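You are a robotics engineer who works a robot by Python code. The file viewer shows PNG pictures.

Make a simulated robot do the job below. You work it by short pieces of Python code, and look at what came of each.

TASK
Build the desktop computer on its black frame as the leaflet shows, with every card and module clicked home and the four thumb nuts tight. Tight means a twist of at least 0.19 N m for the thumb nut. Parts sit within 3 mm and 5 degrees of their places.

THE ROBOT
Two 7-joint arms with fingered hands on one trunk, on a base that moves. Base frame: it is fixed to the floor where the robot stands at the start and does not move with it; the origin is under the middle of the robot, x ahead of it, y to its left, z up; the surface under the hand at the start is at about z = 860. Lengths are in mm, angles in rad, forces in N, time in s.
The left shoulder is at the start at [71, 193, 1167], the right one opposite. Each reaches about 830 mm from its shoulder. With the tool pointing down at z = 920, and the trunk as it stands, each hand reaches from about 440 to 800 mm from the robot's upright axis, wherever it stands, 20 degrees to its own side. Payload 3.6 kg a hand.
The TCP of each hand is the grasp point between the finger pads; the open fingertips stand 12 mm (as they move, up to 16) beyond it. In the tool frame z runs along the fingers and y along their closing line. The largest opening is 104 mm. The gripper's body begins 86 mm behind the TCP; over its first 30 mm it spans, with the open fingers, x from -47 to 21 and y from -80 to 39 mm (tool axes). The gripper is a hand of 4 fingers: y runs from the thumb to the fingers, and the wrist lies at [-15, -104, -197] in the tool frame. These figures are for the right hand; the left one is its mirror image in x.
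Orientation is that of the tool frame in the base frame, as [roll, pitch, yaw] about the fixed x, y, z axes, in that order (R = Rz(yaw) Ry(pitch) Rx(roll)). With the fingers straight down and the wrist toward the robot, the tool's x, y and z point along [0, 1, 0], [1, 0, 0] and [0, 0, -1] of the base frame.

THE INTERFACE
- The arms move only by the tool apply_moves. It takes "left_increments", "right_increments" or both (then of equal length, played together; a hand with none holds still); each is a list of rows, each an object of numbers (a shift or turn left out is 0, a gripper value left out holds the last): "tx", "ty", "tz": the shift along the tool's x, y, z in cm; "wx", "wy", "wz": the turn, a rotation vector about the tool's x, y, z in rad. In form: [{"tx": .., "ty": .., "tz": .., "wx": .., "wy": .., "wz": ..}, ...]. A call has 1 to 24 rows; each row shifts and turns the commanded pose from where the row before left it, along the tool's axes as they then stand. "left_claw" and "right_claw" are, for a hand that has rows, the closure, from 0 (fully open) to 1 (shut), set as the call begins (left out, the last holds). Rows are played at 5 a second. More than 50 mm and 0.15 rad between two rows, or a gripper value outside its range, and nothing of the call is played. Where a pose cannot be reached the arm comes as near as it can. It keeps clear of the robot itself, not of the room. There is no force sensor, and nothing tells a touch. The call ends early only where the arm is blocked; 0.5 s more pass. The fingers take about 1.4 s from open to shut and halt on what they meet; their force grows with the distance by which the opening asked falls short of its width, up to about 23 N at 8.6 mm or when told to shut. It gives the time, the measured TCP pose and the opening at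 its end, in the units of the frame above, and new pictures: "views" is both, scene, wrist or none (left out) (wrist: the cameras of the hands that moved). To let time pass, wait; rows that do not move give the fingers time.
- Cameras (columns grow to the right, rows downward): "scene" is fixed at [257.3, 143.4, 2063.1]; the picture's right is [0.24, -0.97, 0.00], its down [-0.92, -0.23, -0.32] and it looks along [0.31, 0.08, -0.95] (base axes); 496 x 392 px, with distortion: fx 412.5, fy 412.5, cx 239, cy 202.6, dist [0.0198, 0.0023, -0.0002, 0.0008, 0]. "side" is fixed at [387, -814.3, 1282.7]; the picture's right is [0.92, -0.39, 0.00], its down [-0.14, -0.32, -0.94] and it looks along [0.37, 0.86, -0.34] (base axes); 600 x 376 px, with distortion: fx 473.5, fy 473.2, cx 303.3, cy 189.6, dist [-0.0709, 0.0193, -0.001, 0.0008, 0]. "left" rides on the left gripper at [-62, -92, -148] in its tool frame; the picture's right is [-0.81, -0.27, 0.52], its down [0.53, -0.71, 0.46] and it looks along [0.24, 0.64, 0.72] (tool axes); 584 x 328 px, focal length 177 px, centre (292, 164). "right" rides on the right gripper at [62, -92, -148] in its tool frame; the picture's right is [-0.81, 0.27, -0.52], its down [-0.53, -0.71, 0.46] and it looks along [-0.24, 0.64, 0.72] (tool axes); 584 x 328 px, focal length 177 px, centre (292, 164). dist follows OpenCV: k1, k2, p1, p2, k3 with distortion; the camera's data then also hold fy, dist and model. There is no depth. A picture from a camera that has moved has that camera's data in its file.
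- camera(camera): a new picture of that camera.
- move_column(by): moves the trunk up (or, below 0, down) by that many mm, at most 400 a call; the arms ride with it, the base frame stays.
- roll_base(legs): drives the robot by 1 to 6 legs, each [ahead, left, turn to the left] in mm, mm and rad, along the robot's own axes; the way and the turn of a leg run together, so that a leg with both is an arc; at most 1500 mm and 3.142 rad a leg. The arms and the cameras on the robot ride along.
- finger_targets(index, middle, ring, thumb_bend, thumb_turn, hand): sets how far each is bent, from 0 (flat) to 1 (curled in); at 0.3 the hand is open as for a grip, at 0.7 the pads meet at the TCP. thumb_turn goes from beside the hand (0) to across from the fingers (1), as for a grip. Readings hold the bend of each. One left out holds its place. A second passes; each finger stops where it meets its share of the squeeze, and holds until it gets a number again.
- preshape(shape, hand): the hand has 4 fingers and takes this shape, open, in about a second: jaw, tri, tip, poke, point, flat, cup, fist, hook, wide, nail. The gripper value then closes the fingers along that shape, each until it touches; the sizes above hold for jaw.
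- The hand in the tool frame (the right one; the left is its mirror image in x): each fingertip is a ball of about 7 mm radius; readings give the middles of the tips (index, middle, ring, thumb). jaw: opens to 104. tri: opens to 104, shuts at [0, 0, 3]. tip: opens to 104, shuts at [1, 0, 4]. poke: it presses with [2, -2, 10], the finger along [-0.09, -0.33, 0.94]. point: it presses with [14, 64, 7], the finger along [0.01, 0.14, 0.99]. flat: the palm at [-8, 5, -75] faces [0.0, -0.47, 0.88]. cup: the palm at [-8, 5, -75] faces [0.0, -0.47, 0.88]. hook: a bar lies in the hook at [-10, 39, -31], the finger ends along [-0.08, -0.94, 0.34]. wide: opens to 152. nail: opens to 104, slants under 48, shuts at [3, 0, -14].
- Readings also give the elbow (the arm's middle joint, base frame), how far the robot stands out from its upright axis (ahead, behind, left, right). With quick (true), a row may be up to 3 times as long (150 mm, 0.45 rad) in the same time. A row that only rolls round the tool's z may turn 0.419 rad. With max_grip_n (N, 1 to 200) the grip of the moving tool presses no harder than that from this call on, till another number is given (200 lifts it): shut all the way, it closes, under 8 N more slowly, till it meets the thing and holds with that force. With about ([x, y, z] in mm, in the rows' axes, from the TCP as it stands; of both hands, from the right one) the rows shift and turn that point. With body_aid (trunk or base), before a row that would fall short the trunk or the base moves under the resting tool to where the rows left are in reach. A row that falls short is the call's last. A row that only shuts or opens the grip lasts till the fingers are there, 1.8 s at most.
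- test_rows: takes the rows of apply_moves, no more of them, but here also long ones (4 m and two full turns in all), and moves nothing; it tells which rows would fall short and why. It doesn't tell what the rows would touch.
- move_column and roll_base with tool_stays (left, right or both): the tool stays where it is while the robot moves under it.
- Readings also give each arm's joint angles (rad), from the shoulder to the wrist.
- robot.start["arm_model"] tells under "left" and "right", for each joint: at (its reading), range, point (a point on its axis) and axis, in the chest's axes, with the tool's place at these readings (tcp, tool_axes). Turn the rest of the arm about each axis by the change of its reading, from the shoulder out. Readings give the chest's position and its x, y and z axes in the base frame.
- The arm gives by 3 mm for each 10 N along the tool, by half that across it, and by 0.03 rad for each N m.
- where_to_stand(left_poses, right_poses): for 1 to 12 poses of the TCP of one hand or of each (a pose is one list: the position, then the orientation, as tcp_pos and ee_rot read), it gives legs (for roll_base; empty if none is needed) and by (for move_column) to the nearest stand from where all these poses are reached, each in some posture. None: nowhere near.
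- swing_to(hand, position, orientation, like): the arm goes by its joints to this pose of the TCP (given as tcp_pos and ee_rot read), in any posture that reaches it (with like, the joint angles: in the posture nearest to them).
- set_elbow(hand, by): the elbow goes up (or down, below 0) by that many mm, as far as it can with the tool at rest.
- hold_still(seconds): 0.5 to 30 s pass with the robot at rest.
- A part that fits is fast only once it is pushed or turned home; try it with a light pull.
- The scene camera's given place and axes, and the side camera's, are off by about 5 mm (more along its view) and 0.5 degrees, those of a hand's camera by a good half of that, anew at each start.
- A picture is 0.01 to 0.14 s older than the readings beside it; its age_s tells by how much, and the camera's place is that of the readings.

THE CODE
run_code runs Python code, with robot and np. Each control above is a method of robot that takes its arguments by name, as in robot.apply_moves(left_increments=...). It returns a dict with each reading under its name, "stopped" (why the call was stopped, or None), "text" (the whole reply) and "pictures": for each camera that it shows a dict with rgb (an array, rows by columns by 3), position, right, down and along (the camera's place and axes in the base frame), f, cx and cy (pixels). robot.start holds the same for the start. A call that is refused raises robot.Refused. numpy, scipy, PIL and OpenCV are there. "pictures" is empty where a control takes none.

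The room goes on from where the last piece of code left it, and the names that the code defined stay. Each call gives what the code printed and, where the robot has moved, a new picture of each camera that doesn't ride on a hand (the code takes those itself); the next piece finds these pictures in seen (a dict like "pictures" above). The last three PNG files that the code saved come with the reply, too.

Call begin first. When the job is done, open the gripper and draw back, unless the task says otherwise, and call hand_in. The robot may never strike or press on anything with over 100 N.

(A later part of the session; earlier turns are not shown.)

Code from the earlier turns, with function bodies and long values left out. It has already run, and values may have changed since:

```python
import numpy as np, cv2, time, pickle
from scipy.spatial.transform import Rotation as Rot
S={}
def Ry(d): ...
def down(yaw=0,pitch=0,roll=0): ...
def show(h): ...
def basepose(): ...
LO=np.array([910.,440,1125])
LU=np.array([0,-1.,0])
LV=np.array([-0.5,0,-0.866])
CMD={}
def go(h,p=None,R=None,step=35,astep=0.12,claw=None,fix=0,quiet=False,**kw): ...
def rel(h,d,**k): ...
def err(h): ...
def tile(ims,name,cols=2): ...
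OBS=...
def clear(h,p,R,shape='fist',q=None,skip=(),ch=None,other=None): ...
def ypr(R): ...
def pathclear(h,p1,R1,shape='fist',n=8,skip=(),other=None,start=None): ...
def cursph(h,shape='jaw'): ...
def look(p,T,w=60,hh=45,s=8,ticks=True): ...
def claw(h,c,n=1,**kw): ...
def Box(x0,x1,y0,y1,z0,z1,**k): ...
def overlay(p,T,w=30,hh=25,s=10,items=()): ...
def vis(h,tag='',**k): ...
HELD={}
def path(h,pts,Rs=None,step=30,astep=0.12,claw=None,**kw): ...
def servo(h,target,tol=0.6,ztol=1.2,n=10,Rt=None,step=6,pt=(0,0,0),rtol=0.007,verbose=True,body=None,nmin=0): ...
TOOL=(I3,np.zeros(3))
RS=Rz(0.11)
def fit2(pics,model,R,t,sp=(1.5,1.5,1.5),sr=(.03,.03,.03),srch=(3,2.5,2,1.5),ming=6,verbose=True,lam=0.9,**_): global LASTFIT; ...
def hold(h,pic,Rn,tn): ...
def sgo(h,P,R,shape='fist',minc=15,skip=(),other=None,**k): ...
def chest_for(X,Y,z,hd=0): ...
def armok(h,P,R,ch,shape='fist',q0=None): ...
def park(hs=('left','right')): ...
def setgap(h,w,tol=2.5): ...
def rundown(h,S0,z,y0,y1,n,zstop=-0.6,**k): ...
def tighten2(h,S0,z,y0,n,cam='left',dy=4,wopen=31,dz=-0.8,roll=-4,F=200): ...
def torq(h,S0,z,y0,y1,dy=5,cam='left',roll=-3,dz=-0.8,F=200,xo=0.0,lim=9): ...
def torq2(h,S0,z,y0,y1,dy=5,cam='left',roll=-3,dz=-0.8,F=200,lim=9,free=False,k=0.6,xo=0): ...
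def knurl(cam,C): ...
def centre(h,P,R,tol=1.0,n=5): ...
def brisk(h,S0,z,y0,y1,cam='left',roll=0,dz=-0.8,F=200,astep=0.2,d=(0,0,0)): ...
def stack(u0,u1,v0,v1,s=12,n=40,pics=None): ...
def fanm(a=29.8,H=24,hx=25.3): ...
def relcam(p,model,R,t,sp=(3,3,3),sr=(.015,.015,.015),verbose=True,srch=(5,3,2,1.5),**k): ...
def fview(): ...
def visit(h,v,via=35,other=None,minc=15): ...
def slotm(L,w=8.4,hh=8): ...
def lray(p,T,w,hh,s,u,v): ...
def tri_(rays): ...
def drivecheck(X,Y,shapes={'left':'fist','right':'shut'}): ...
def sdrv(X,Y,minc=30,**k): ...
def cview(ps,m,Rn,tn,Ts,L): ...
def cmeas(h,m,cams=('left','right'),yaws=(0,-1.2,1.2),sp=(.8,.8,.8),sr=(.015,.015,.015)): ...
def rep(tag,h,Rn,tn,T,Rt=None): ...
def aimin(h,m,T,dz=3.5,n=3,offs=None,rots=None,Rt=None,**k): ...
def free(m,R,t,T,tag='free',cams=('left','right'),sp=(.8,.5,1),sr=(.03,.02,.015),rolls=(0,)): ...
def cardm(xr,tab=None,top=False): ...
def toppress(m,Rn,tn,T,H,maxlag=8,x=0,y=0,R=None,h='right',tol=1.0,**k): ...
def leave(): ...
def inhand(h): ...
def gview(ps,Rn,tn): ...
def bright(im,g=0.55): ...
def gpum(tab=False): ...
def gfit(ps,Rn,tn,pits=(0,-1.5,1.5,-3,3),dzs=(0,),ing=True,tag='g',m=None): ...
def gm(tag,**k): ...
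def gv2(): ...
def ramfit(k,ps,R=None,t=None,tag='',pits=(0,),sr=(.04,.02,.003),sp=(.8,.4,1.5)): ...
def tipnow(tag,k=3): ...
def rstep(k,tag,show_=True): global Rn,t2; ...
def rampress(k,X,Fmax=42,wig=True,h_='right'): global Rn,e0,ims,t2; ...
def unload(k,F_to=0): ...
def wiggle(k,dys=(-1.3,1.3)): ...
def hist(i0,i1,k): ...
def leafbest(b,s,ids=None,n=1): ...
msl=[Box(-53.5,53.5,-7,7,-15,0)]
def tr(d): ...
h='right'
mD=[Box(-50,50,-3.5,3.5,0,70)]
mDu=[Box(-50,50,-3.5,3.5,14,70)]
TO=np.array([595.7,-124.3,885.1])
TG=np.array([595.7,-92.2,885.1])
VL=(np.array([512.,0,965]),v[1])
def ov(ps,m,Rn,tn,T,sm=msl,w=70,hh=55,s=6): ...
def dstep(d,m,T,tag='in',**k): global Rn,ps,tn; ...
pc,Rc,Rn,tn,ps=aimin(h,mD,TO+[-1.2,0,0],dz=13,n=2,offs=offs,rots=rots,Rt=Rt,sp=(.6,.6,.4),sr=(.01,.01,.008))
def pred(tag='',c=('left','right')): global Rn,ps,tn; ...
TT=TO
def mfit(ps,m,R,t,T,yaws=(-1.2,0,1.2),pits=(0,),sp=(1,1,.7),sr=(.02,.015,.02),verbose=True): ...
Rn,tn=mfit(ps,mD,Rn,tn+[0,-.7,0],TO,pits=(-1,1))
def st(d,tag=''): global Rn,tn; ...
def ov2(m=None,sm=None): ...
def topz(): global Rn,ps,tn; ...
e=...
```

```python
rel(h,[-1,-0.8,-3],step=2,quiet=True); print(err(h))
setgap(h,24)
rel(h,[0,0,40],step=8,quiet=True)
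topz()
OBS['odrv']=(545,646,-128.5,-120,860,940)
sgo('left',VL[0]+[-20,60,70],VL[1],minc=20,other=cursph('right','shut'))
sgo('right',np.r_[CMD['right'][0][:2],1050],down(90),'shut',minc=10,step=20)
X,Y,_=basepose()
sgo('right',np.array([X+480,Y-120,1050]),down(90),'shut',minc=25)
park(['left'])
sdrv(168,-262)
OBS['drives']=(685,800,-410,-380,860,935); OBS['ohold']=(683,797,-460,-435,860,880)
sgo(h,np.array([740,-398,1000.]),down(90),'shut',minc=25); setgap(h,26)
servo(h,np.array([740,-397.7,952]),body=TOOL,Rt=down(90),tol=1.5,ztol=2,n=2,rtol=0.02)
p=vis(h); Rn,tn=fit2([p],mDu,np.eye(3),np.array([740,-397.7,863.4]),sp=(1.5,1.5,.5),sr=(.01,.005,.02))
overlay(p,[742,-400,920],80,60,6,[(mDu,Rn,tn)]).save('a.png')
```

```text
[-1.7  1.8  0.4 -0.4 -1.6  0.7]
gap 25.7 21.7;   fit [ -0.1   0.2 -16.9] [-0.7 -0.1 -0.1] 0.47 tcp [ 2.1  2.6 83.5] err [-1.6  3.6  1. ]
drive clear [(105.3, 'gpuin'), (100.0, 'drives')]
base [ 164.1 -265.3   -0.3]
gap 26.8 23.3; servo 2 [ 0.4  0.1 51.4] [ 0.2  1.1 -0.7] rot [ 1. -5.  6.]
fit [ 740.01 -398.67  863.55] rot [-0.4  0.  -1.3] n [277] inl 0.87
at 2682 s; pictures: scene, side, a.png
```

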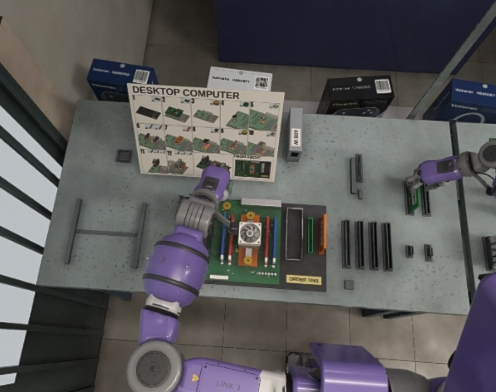

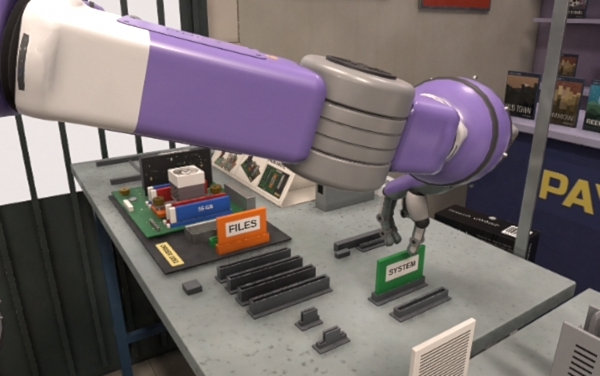

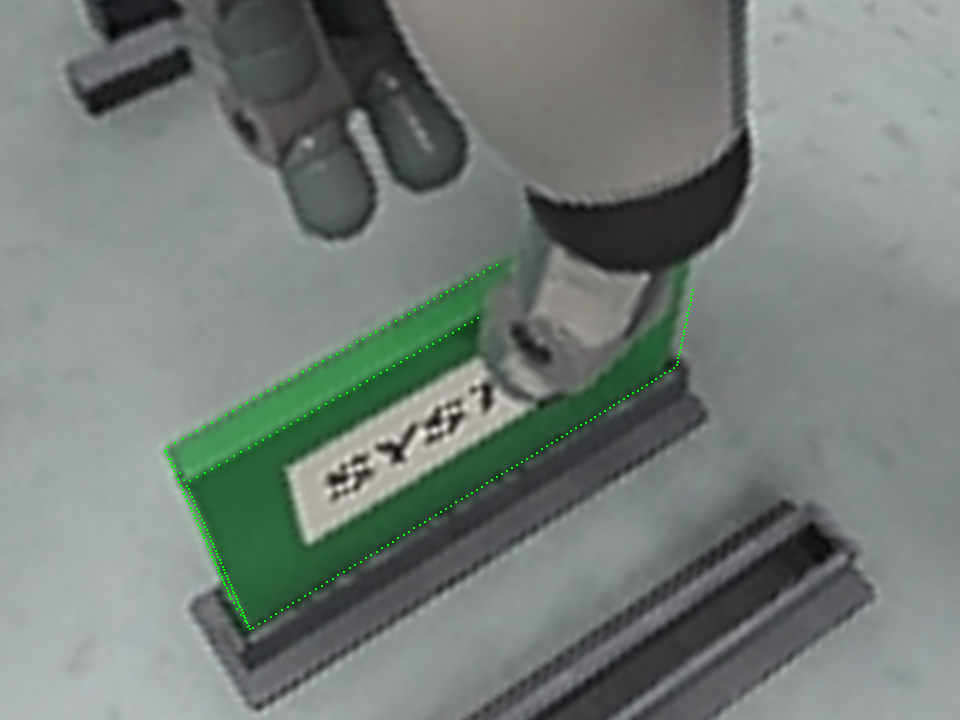

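```python
servo(h,tn+Rn@[0,0,70+10],body=TOOL,Rt=down(90),tol=1.2,ztol=1.5,n=3,rtol=0.02)
go(h,CMD[h][0]-[0,0,16.5],step=5,quiet=True)
p=vis(h); Rn,tn=fit2([p],mDu,Rn,tn,sp=(1.5,1.5,.5),sr=(.01,.005,.02))
d=p['tool'][0]-(tn+Rn@[0,0,70]); print(d,err(h))
if np.linalg.norm(d-[0,0,-6])>1.8: rel(h,np.array([0,0,-6])-d,step=3,quiet=True)
claw(h,1,max_grip_n=14); show(h)
p=vis(h); Rn,tn=fit2([p],mDu,Rn,tn,sp=(1,1,.5),sr=(.02,.005,.02)); hold(h,p,Rn,tn); print(HELD[h][1],S['right_fingertips'],err(h))
rel(h,[0,0,6],step=3,quiet=True); print(err(h))
rel(h,[0,0,24],step=6,quiet=True); print(err(h))
Rn,tn,ps=cmeas(h,mD,cams=('right',)); print(tn,HELD[h][1],ypr(Rn),LASTSC)
overlay(ps[h],tn+[0,0,40],80,60,6,[(mD,Rn,tn)]).save('a.png')
```

```text
servo 4 [-1.1 -0.9 -1.5] [1.1 1.2 0.4] [-0.3  2.  -1.2] rot [-1.  1. -2.]
fit [ 740.35 -398.98  863.6 ] rot [-0.2 -0.  -1.9] n [207] inl 0.91
[-0.52206837 -1.17121648 -5.72783342] [-0.6 -0.2  1.7 -1.2  1.3 -1.5]
right pos [ 739.  -398.4  927.2] ypr [89.8 -0.   0.1] w 0.1 q [1.48, 0.417, -1.395, 0.723, 1.997, -1.223, -1.452] elb [ 480. -561. 1191.] t 2687.1
fit [ 740.36 -399.05  863.49] rot [-0.3 -0.1 -0.4] n [237] inl 0.88
[-0.85673164 -1.09665375 64.68534677] [[9.9, 7.5, 5.2], [-9.7, 8.0, 4.3], [-25.5, -7.4, -57.0], [-0.7, -10.1, 4.2]] [-0.8 -0.2  1.9 -3.4  1.3 -1.5]
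[-1.3  0.7  2.4 -3.4  1.3 -1.5]
[-0.4  1.3  0.4 -3.4  1.3 -1.5]
[ 741.78585737 -396.66809809  892.33275185] [-2.24694881  0.19220225 64.22741949] [ 91.3   0.5 179.2] 0.7808219178082192
at 2689 s; pictures: scene, side, a.png
```

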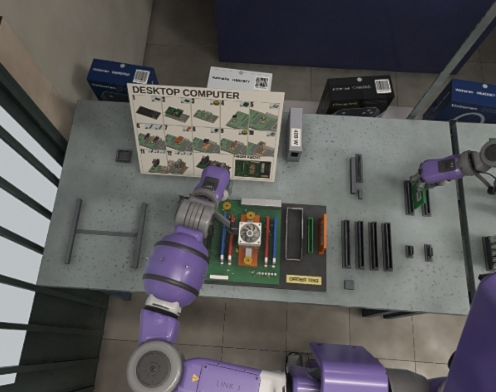

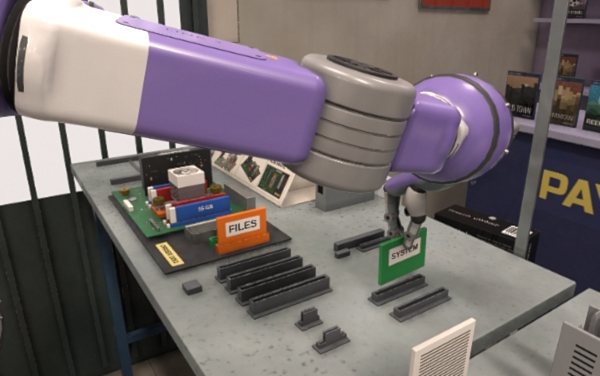

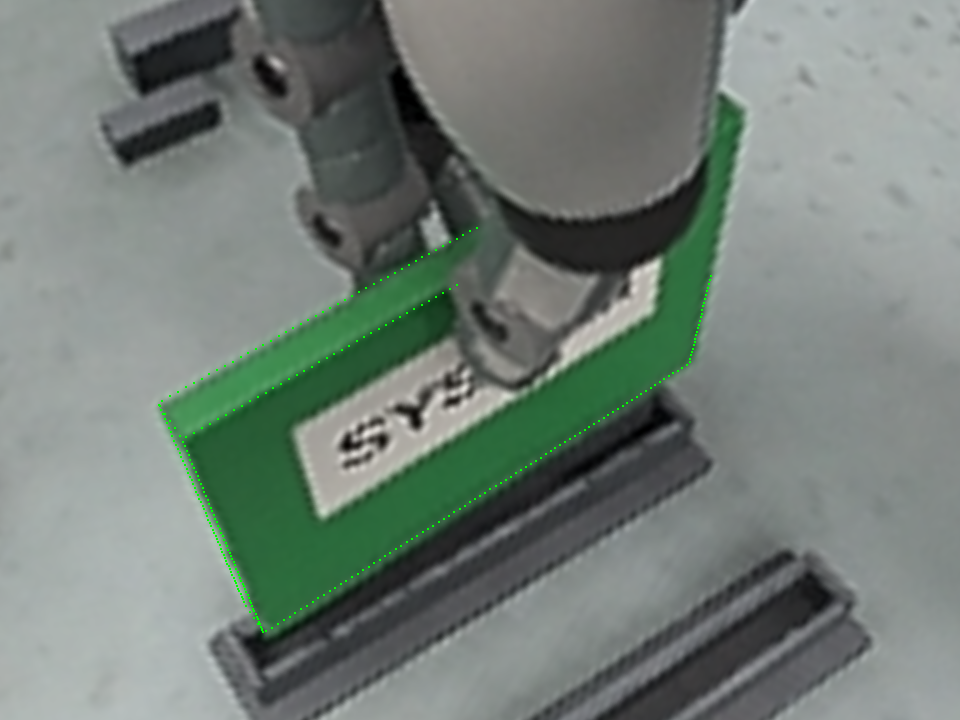

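```python
sgo(h,np.r_[CMD[h][0][:2],1055],down(90),'shut',minc=0,step=15)
OBS['drives']=(683,797,-410,-385,860,880)
X,Y,_=basepose()
sgo(h,np.array([X+480,Y-120,1055]),down(90),'shut',minc=25,step=20)
sdrv(70,-125)
Rn,tn,ps=cmeas(h,mD,cams=('right',)); print(tn,HELD[h][1],ypr(Rn),LASTSC)
TT=TG
Ri,ti=HELD[h]; Rc=RS@Ri.T
sgo(h,TG+[0,0,105]-Rc@ti,Rc,'shut',minc=25,step=20)
sgo(h,TG+[0,0,25]-Rc@ti,Rc,'shut',minc=10,step=12)
VL=(np.array([512.,22,968]),VL[1]); oth=cursph('right','shut')
sgo('left',VL[0]+[-20,60,70],VL[1],minc=25,other=oth)
sgo('left',VL[0],VL[1],minc=22,other=oth)
Rn,tn,ps=cmeas(h,mD,sp=(1.5,1.5,1.5),sr=(.02,.02,.02)); rep('hov',h,Rn,tn,TG)
print(ps['left']['n'],ps['right']['n'],ps['left']['position'])
Rn,tn=mfit(ps,mD,Rn,tn,TG,pits=(-1,1))
ov2()
```

```text
drive clear [(107.2, 'gpuin'), (142.8, 'odrv')]
base [  74.4 -125.2    0.2]
[ 553.56837698 -241.81020908  991.7286969 ] [-3.65574396 -0.78650026 64.71563692] [ 94.7   0.1 179.3] 0.6712328767123288
Traceback (most recent call last):
  File "code375", line 12, in <module>
    sgo('left',VL[0]+[-20,60,70],VL[1],minc=25,other=oth)
    ~~~^^^^^^^^^^^^^^^^^^^^^^^^^^^^^^^^^^^^^^^^^^^^^^^^^^
  File "code165", line 4, in sgo
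    if c[0][0]<minc or c[2]>1.0 or c[1]<0.08: raise RuntimeError(('no way',h,c))
                                              ^^^^^^^^^^^^^^^^^^^^^^^^^^^^^^^^^^
RuntimeError: ('no way', 'left', ((76.2, 'gpuin'), np.float64(0.06), np.float64(0.1)))
at 2699 s; pictures: scene, side
```

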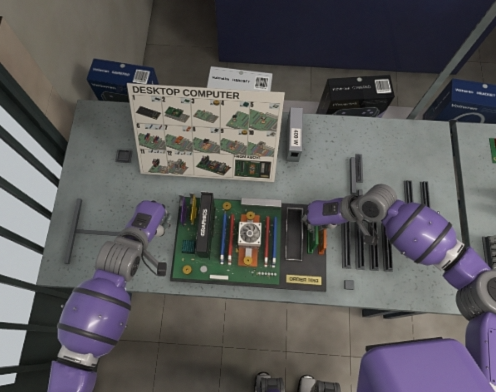

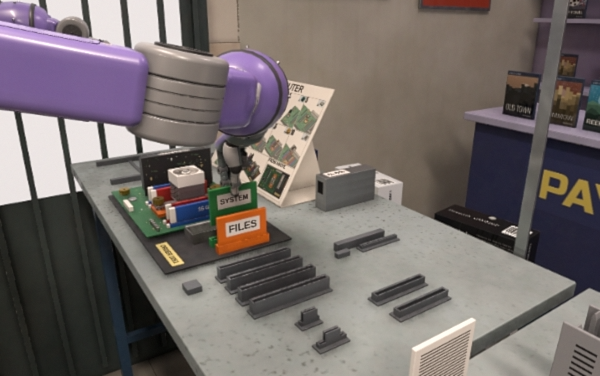

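```python
oth=cursph('right','shut')
for d in ([10,50,70],[20,30,65],[0,40,60]):
    print(d,pathclear('left',VL[0]+d,VL[1],other=oth))
VW=np.array([10,50,70.])
sgo('left',VL[0]+VW,VL[1],minc=25,other=oth)
sgo('left',VL[0],VL[1],minc=22,other=oth)
Rn,tn,ps=cmeas(h,mD,yaws=(0,-2,-4,2),sp=(1.5,1.5,1.5),sr=(.02,.02,.02)); rep('hov',h,Rn,tn,TG)
print(ps['left']['n'],ps['right']['n'],ps['left']['position'])
Rn,tn=mfit(ps,mD,Rn,tn,TG,pits=(-1,1))
ov2()
```

```text
[10, 50, 70] ((75.8, 'gpuin'), np.float64(0.12), np.float64(0.0))
[20, 30, 65] ((69.6, 'cooler'), np.float64(0.13), np.float64(0.0))
[0, 40, 60] ((72.4, 'gpuin'), np.float64(0.1), np.float64(0.1))
hov [-0.3 -1.2 26. ] rot [-1.3  0.4  1.4] sc 0.71 tool [-3.1 -0.9 63.9] err [ 0.2 -0.3  0.6]
10 40 [369.21100462 -95.54181645 949.33617084]
-1.2 -1 [-0.2 -1.3 26.1] [-1.4  0.1  1.3] 0.71
-1.2 1 [-0.6 -1.3 25.7] [-1.5  0.7  1.3] 0.7
0 -1 [-0.1 -1.2 26.1] [-1.4  0.1  1.4] 0.77
0 1 [-0.7 -1.1 25.7] [-1.4  0.7  1.6] 0.73
1.2 -1 [-0.2 -0.9 26. ] [-1.4  0.2  1.8] 0.72
1.2 1 [-0.6 -1.  25.7] [-1.4  0.7  1.7] 0.72
at 2702 s; pictures: scene, side, a.png
```

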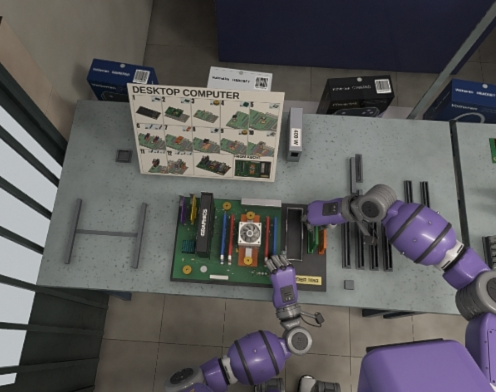

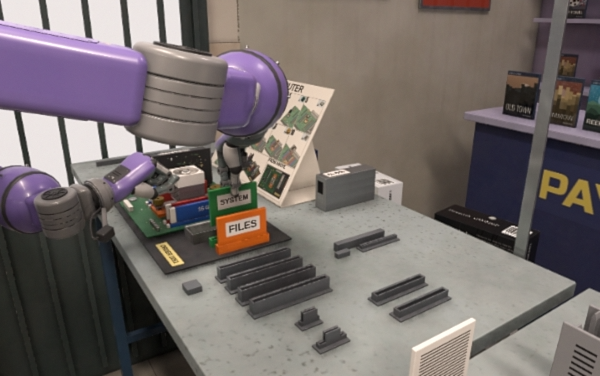

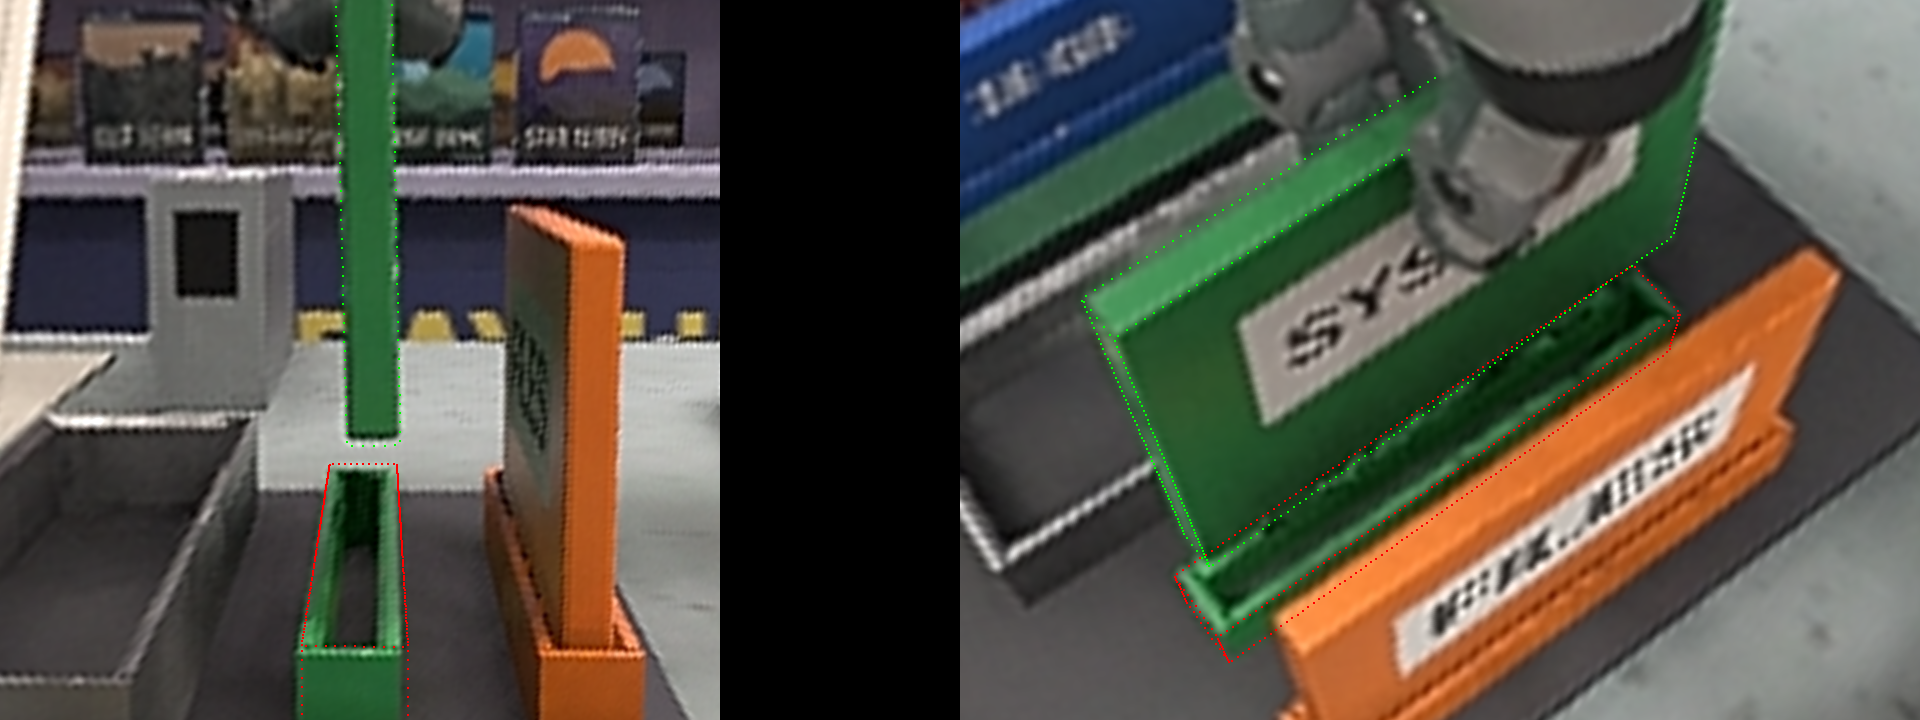

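```python
hold(h,ps[h],Rn,tn)
Rt=Ry(2.4)@RS; offs=[];rots=[]
pc,Rc,Rn,tn,ps=aimin(h,mD,TG+[-1.2,0.4,0],dz=12,n=2,offs=offs,rots=rots,Rt=Rt,sp=(.6,.6,.4),sr=(.012,.01,.012))
path(h,[pc+[0,0,7],pc+[0,0,4]],[Rc,Rc],step=3)
B=HELD[h]; pred(); Rn,tn=mfit(ps,mD,Rn,tn,TG,pits=(-1,1))
print(S['right_fingertips'])
ov2()
```

```text
hov [ 0.9 -1.5 26.1] rot [-1.3 -2.2  1.6] sc 0.73 tool [-3.2 -0.8 63.8] err [ 0.2 -0.3  0.6]
 hov [-2.4  0.4 13.5] rot [0.2 0.2 0.2] sc 0.75 tool [-3.4 -1.5 63.9] err [-1.4  0.3  1.2]
 hov [-1.2  1.3 12.5] rot [0.1 0.  0.2] sc 0.76 tool [-2.6 -1.9 63.9] err [-1.9  1.5  0.9]
 pred [ 0.2 -0.7  5.2] [0.1 2.4 0.1] err [ 0.6 -1.1  1.8]
-1.2 -1 [-0.1  0.1  4.5] [-0.1  1.6 -0.1] 0.66
-1.2 1 [ 1.  -0.1  3.9] [-0.2  2.6 -0.2] 0.58
0 -1 [ 0.3 -0.6  4.6] [-0.3  1.4 -0.7] 0.62
0 1 [ 0.9 -0.7  3.9] [-0.4  2.6 -0.8] 0.52
1.2 -1 [-0.1  0.3  4.6] [0.  1.7 0.2] 0.66
1.2 1 [ 1.  -0.1  3.8] [-0.3  2.6 -0.1] 0.55
[[9.4, 6.3, 5.1], [-9.3, 8.0, 3.7], [-24.8, -3.7, -66.3], [-1.0, -9.6, 4.3]]
at 2705 s; pictures: scene, side, a.png
```

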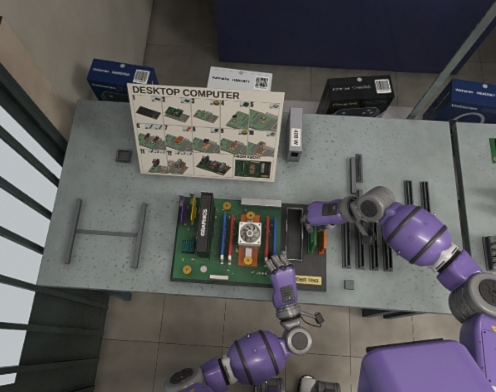

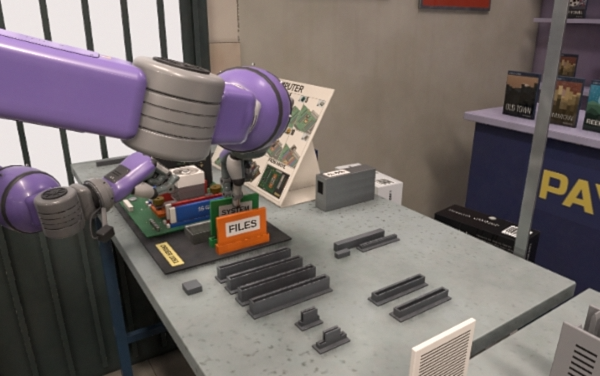

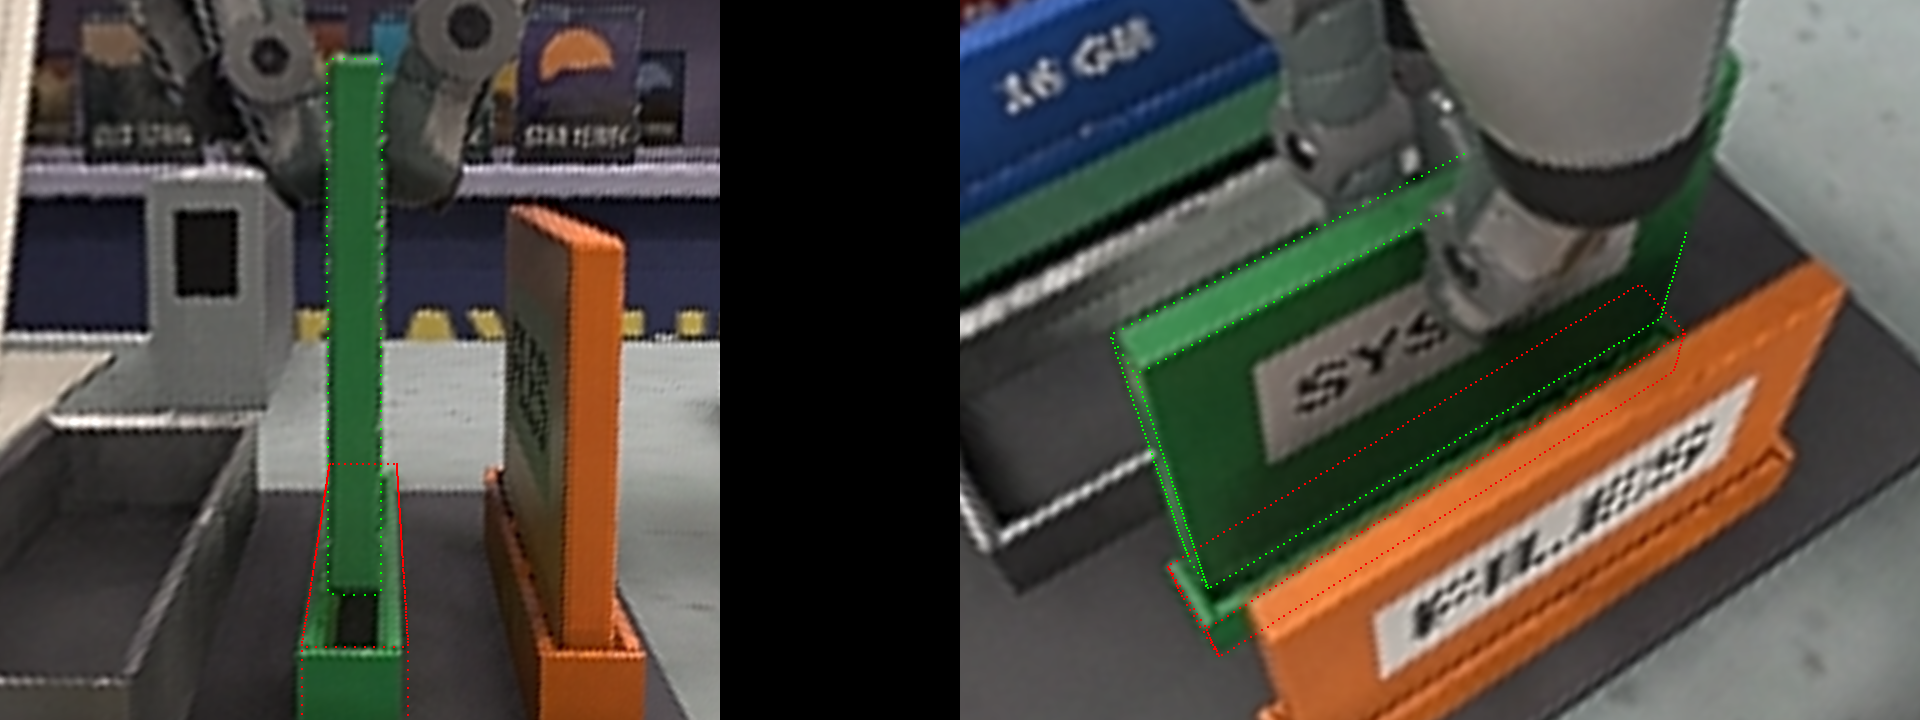

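```python
hold(h,ps[h],Ry(2.0)@RS,TG+[0.1,0.0,4.6]); B=HELD[h]
e=st([-0.6,0.7,-4],'a'); e=st([0,0,-3.5],'b')
if e<3: e=st([0.8,0,-1.5],'c')
if e<3: e=st([1.2,0,-0.5],'d')
for i in range(7):
    if e>3.4: break
    e=st([0,0,-2.5],'e')
ov2()
```

```text
a pred [-0.4  0.4 -0.7] [-0.1  1.9  0.1] err [ 0.5 -0.6  1.5]
     fit [-1.3  0.4 -1. ] [-0.9  3.1  0.1] front 1.7 0.62
b pred [-0.3  0.  -3.1] [ 0.1  2.  -0. ] err [ 0.7 -1.5  1.6]
     fit [-0.7  0.4 -3.8] [-0.2  2.9 -0.8] front -1.2 0.64
c pred [-1.3 -1.3 -7.7] [0.  2.1 0.1] err [-0.6 -2.3 -1.6]
     fit [-0.7 -0.2 -8.1] [-2.2  2.2  0.1] front -6.2 0.51
d pred [ 0.7  2.6 -6.4] [ 0.1  2.1 -0. ] err [-0.7  0.3  0.5]
     fit [ 0.3  1.2 -6.1] [-1.2  1.2  0.3] front -5.1 0.53
e pred [ 0.7  2.1 -9. ] [ 0.1  2.1 -0. ] err [0.5 0.  0.6]
     fit [ 1.   1.7 -8.7] [-0.9  3.2  0.5] front -5.9 0.58
e pred [  2.3   0.6 -13.3] [-0.1  1.8 -0.4] err [ 0.2  0.8 -0.4]
     fit [  1.3  -0.6 -14. ] [-3.4  3.   0.6] front -11.4 0.64
e pred [  2.4   1.6 -14.5] [-0.   1.9 -0.1] err [1.3 0.4 0.5]
     fit [  1.5   1.3 -14. ] [-1.4  3.6  0.5] front -10.8 0.63
e pred [  1.7   0.  -14.1] [ 0.   1.9 -0.2] err [ 1.1 -0.8  2.3]
     fit [  0.9   0.9 -14.8] [-1.9  1.5  0.5] front -13.5 0.62
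e pred [  1.6   1.7 -16.5] [ 0.2  1.9 -0.1] err [0.6 0.2 2.6]
     fit [  1.4   0.5 -16.4] [-1.8  1.8  0.6] front -14.8 0.65
e pred [  0.1   1.1 -19.1] [ 0.2  1.8 -0.1] err [-1.  -0.7  3.3]
     fit [ -0.9   0.4 -17.7] [-0.7  1.2  0.4] front -16.7 0.59
e pred [  0.2   1.3 -19.2] [ 0.2  1.7 -0.2] err [-0.9 -0.5  5.4]
     fit [ -1.    0.5 -17.9] [-0.9  1.3  0.8] front -16.8 0.44
at 2712 s; pictures: scene, side, a.png
```

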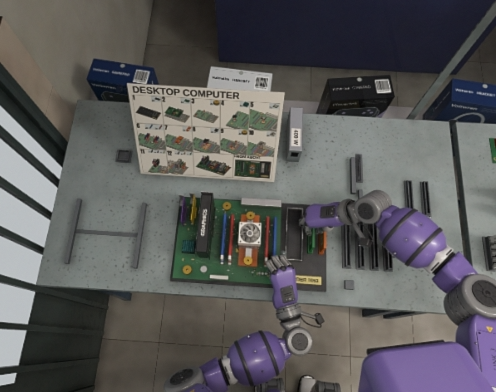

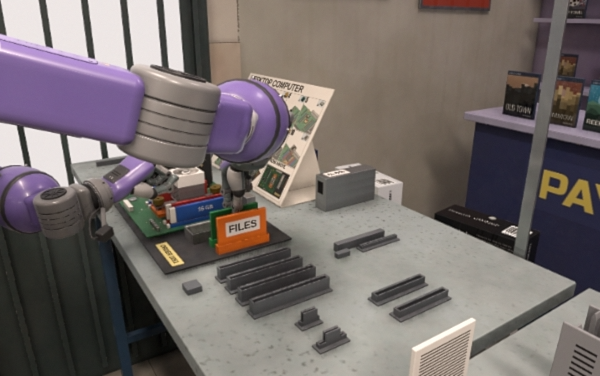

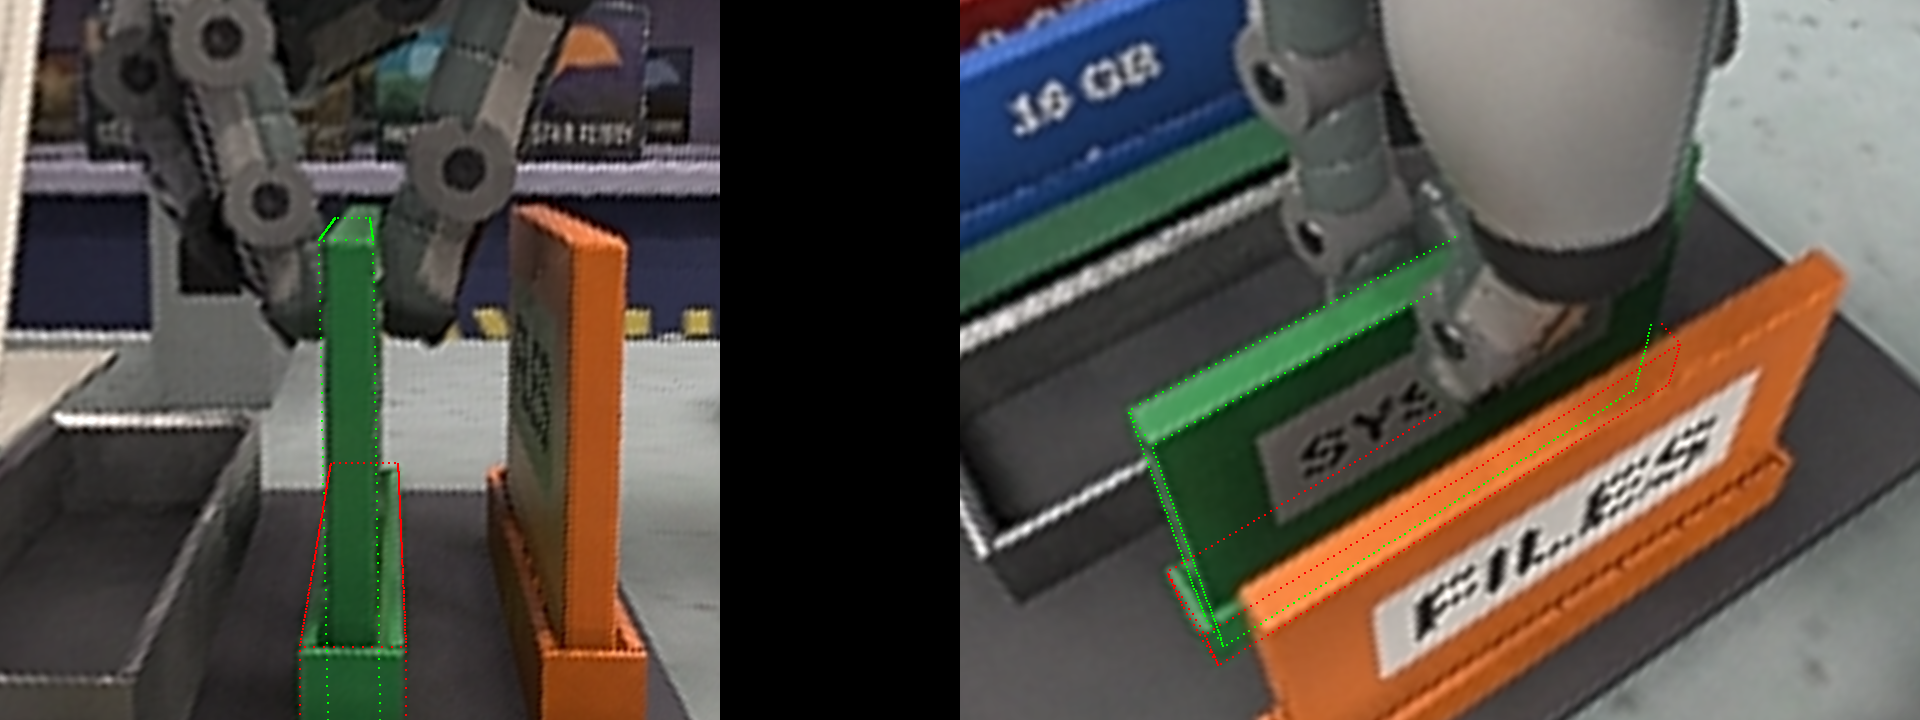

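```python
e=topz()
for i in range(3):
    if e>7.2: break
    rel(h,[0,-0.5,-2],step=2,quiet=True); e=topz()
robot.hold_still(seconds=0.5)
rel(h,[0,0.27*(e-1),e-1],step=3,quiet=True); e=topz()
for i in range(4):
    rel(h,[0,0.3,1.5],step=2,quiet=True); e=topz()
    if e<-1.4: break
ov2()
```

```text
fit [ -0.1   0.3 -14.7] [0.1 0.  0. ] 0.58 tcp [ 0.7  1.1 45.4] err [-0.9 -0.5  5.4]
  fit [ -0.    0.5 -15.1] [0.2 0.  0. ] 0.69 tcp [ 1.   1.3 45.2] err [-0.5  0.2  7.3]
  fit [ -0.2   0.5 -15.9] [0. 0. 0.] 0.61 tcp [ 0.9  0.3 46.3] err [-0.9 -1.8  1.2]
  fit [ -0.1   0.4 -15.6] [0.2 0.1 0. ] 0.62 tcp [ 0.6  0.1 46.5] err [-1.1 -2.3 -0.1]
  fit [ -0.1   0.4 -15.6] [0.2 0.1 0. ] 0.7 tcp [ 0.6  0.1 46.5] err [-1.1 -2.5 -1.5]
at 2714 s; pictures: scene, side, a.png
```

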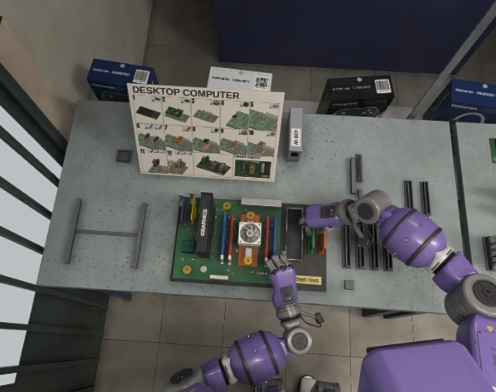

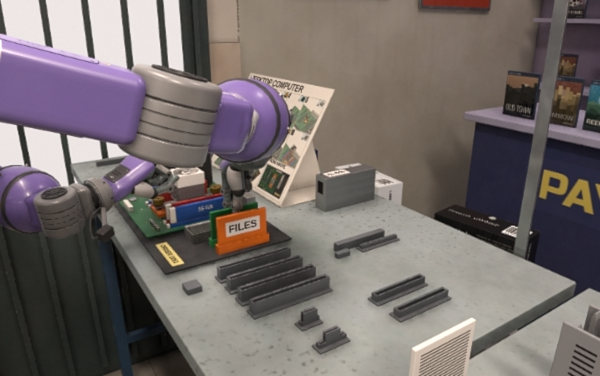

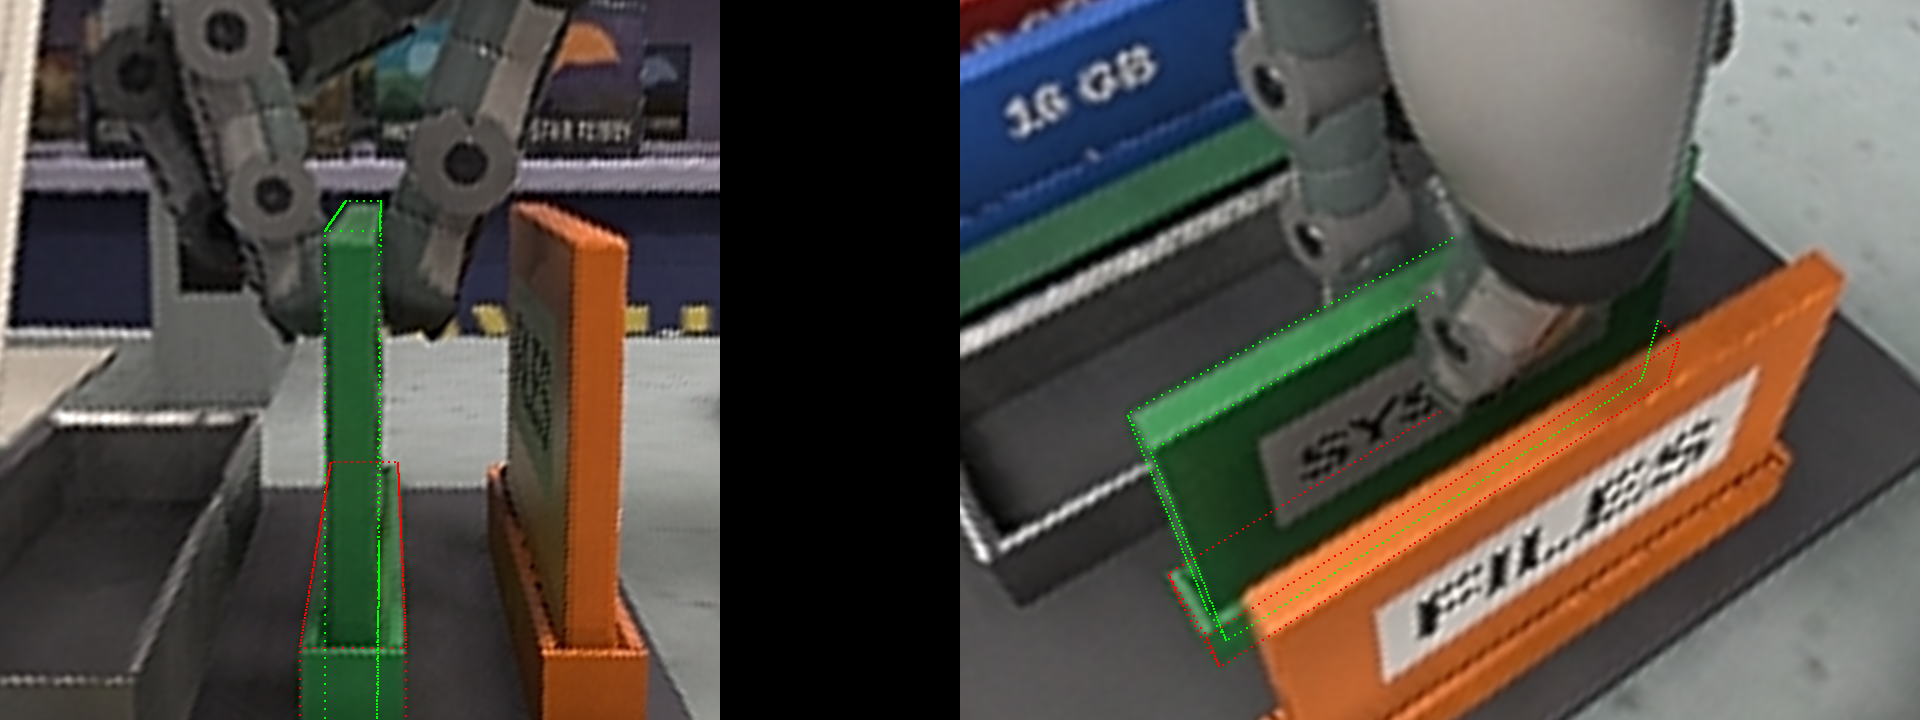

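```python
rel(h,[0,-0.6,-2.2],step=2,quiet=True); print(err(h))
setgap(h,15,tol=4)
print(S['right_fingertips'],err(h))
ps={k:vis(k) for k in ('left',)}
look(ps['left'],TT+[0,0,45],60,45,7).save('a.png')
```

```text
[-1.  -1.9  0.5  1.   0.3  2.9]
(h)
gap 16.7 14.5; [[9.7, 15.1, 4.1], [-9.2, 15.1, 4.0], [-25.1, -7.1, -55.7], [-0.4, -15.6, 2.8]] [ 0.5 -0.7  0.8  2.9 -0.8  0.8]
at 2717 s; pictures: scene, side, a.png
```

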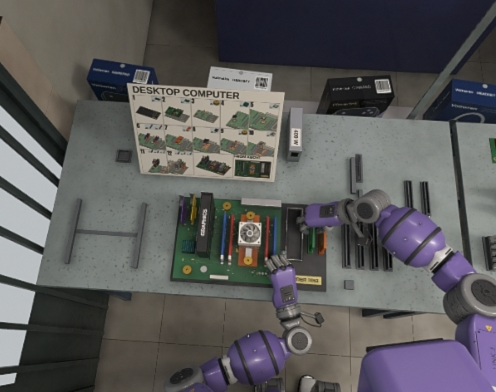

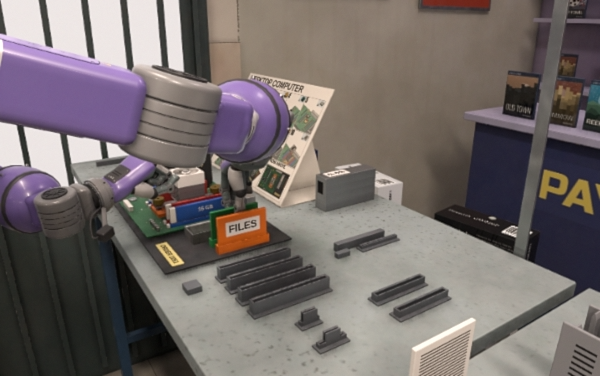

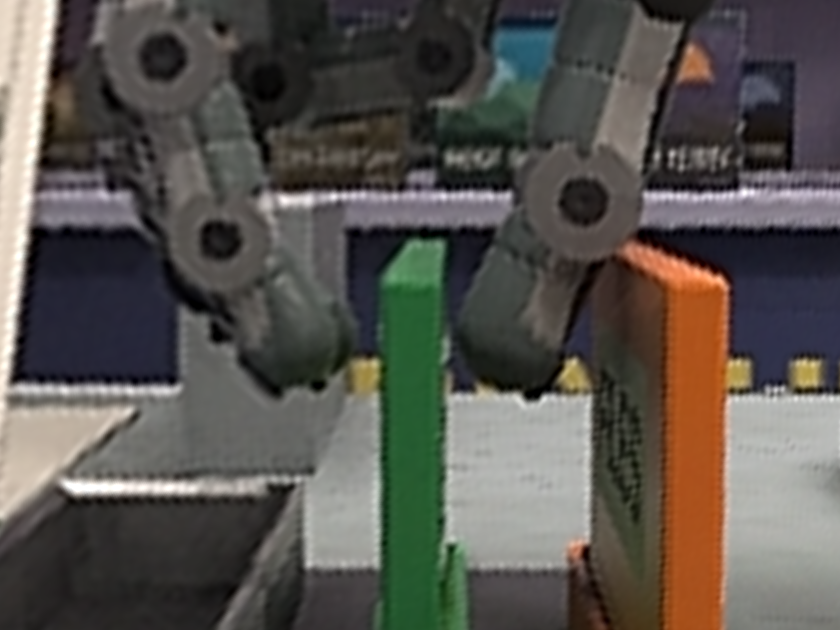

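```python
rel(h,[0,0,40],step=6,quiet=True)
OBS['gdrv']=(545,646,-96.5,-88,860,940)
sgo('left',VL[0]+VW,VL[1],minc=20,other=cursph('right','shut'))
sgo('right',np.r_[CMD['right'][0][:2],1050],down(90),'shut',minc=10,step=20)
X,Y,_=basepose()
sgo('right',np.array([X+480,Y-120,1050]),down(90),'shut',minc=25)
park(['left'])
print(clear('right',np.array([830,60,1000.]),down(90)), LO,LU,LV)
for X,Y,z in [(178,0,1290),(178,80,1290),(178,0,1240),(178,80,1240),(178,0,1190),(178,80,1190)]:
    ch=chest_for(X,Y,z)
    for tl in (0,15,25,35):
        R=Ry(-tl)@down(90); a=armok('right',np.array([912,-36,934.]),R,ch,'shut'); b=armok('right',np.array([900,-50,990.]),R,ch,'shut')
        print(X,Y,z,tl,R[:,2].round(2),a[:3],b[:2])
```

```text
(-16.6, 'leaf') [ 910.  440. 1125.] [ 0. -1.  0.] [-0.5    0.    -0.866]
178 0 1290 0 [ 0.  0. -1.] (np.float64(138.2), np.float64(0.32), (-18.0, 'psu')) (np.float64(112.3), np.float64(0.32))
178 0 1290 15 [ 0.26  0.   -0.97] (np.float64(100.4), np.float64(0.32), (-18.0, 'psu')) (np.float64(70.3), np.float64(0.32))
178 0 1290 25 [ 0.42  0.   -0.91] (np.float64(74.9), np.float64(0.32), (-18.0, 'psu')) (np.float64(40.7), np.float64(0.32))
178 0 1290 35 [ 0.57  0.   -0.82] (np.float64(48.5), np.float64(0.32), (-18.0, 'psu')) (np.float64(5.8), np.float64(0.25))
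178 80 1290 0 [ 0.  0. -1.] (np.float64(133.0), np.float64(0.32), (-18.0, 'psu')) (np.float64(109.8), np.float64(0.32))
178 80 1290 15 [ 0.26  0.   -0.97] (np.float64(93.5), np.float64(0.32), (-18.0, 'psu')) (np.float64(67.2), np.float64(0.32))
178 80 1290 25 [ 0.42  0.   -0.91] (np.float64(67.5), np.float64(0.32), (-18.0, 'psu')) (np.float64(38.1), np.float64(0.32))
178 80 1290 35 [ 0.57  0.   -0.82] (np.float64(41.5), np.float64(0.32), (-18.0, 'psu')) (np.float64(6.2), np.float64(0.02))
178 0 1240 0 [ 0.  0. -1.] (np.float64(106.8), np.float64(0.32), (-18.0, 'psu')) (np.float64(85.8), np.float64(0.32))
178 0 1240 15 [ 0.26  0.   -0.97] (np.float64(64.3), np.float64(0.32), (-18.0, 'psu')) (np.float64(40.8), np.float64(0.32))
178 0 1240 25 [ 0.42  0.   -0.91] (np.float64(33.8), np.float64(0.32), (-18.0, 'psu')) (np.float64(6.0), np.float64(0.09))
178 0 1240 35 [ 0.57  0.   -0.82] (np.float64(0.2), np.float64(0.33), (-18.0, 'psu')) (np.float64(0.0), np.float64(0.69))
178 80 1240 0 [ 0.  0. -1.] (np.float64(102.6), np.float64(0.32), (-18.0, 'psu')) (np.float64(84.2), np.float64(0.32))
178 80 1240 15 [ 0.26  0.   -0.97] (np.float64(59.5), np.float64(0.32), (-18.0, 'psu')) (np.float64(39.3), np.float64(0.32))
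178 80 1240 25 [ 0.42  0.   -0.91] (np.float64(29.6), np.float64(0.32), (-18.0, 'psu')) (np.float64(6.0), np.float64(0.26))
178 80 1240 35 [ 0.57  0.   -0.82] (np.float64(0.1), np.float64(0.38), (-18.0, 'psu')) (np.float64(0.0), np.float64(0.73))
178 0 1190 0 [ 0.  0. -1.] (np.float64(82.1), np.float64(0.32), (-18.0, 'psu')) (np.float64(66.2), np.float64(0.32))
178 0 1190 15 [ 0.26  0.   -0.97] (np.float64(36.7), np.float64(0.32), (-18.0, 'psu')) (np.float64(19.7), np.float64(0.32))
178 0 1190 25 [ 0.42  0.   -0.91] (np.float64(0.6), np.float64(0.25), (-18.0, 'psu')) (np.float64(0.0), np.float64(0.61))
178 0 1190 35 [ 0.57  0.   -0.82] (np.float64(0.0), np.float64(0.68), (-18.0, 'psu')) (np.float64(0.0), np.float64(0.79))
178 80 1190 0 [ 0.  0. -1.] (np.float64(78.8), np.float64(0.32), (-18.0, 'psu')) (np.float64(65.2), np.float64(0.32))
178 80 1190 15 [ 0.26  0.   -0.97] (np.float64(33.5), np.float64(0.32), (-18.0, 'psu')) (np.float64(19.2), np.float64(0.32))
178 80 1190 25 [ 0.42  0.   -0.91] (np.float64(0.3), np.float64(0.3), (-18.0, 'psu')) (np.float64(0.0), np.float64(0.61))
178 80 1190 35 [ 0.57  0.   -0.82] (np.float64(0.0), np.float64(0.79), (-18.0, 'psu')) (np.float64(0.0), np.float64(0.92))
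at 2725 s; pictures: scene, side
```

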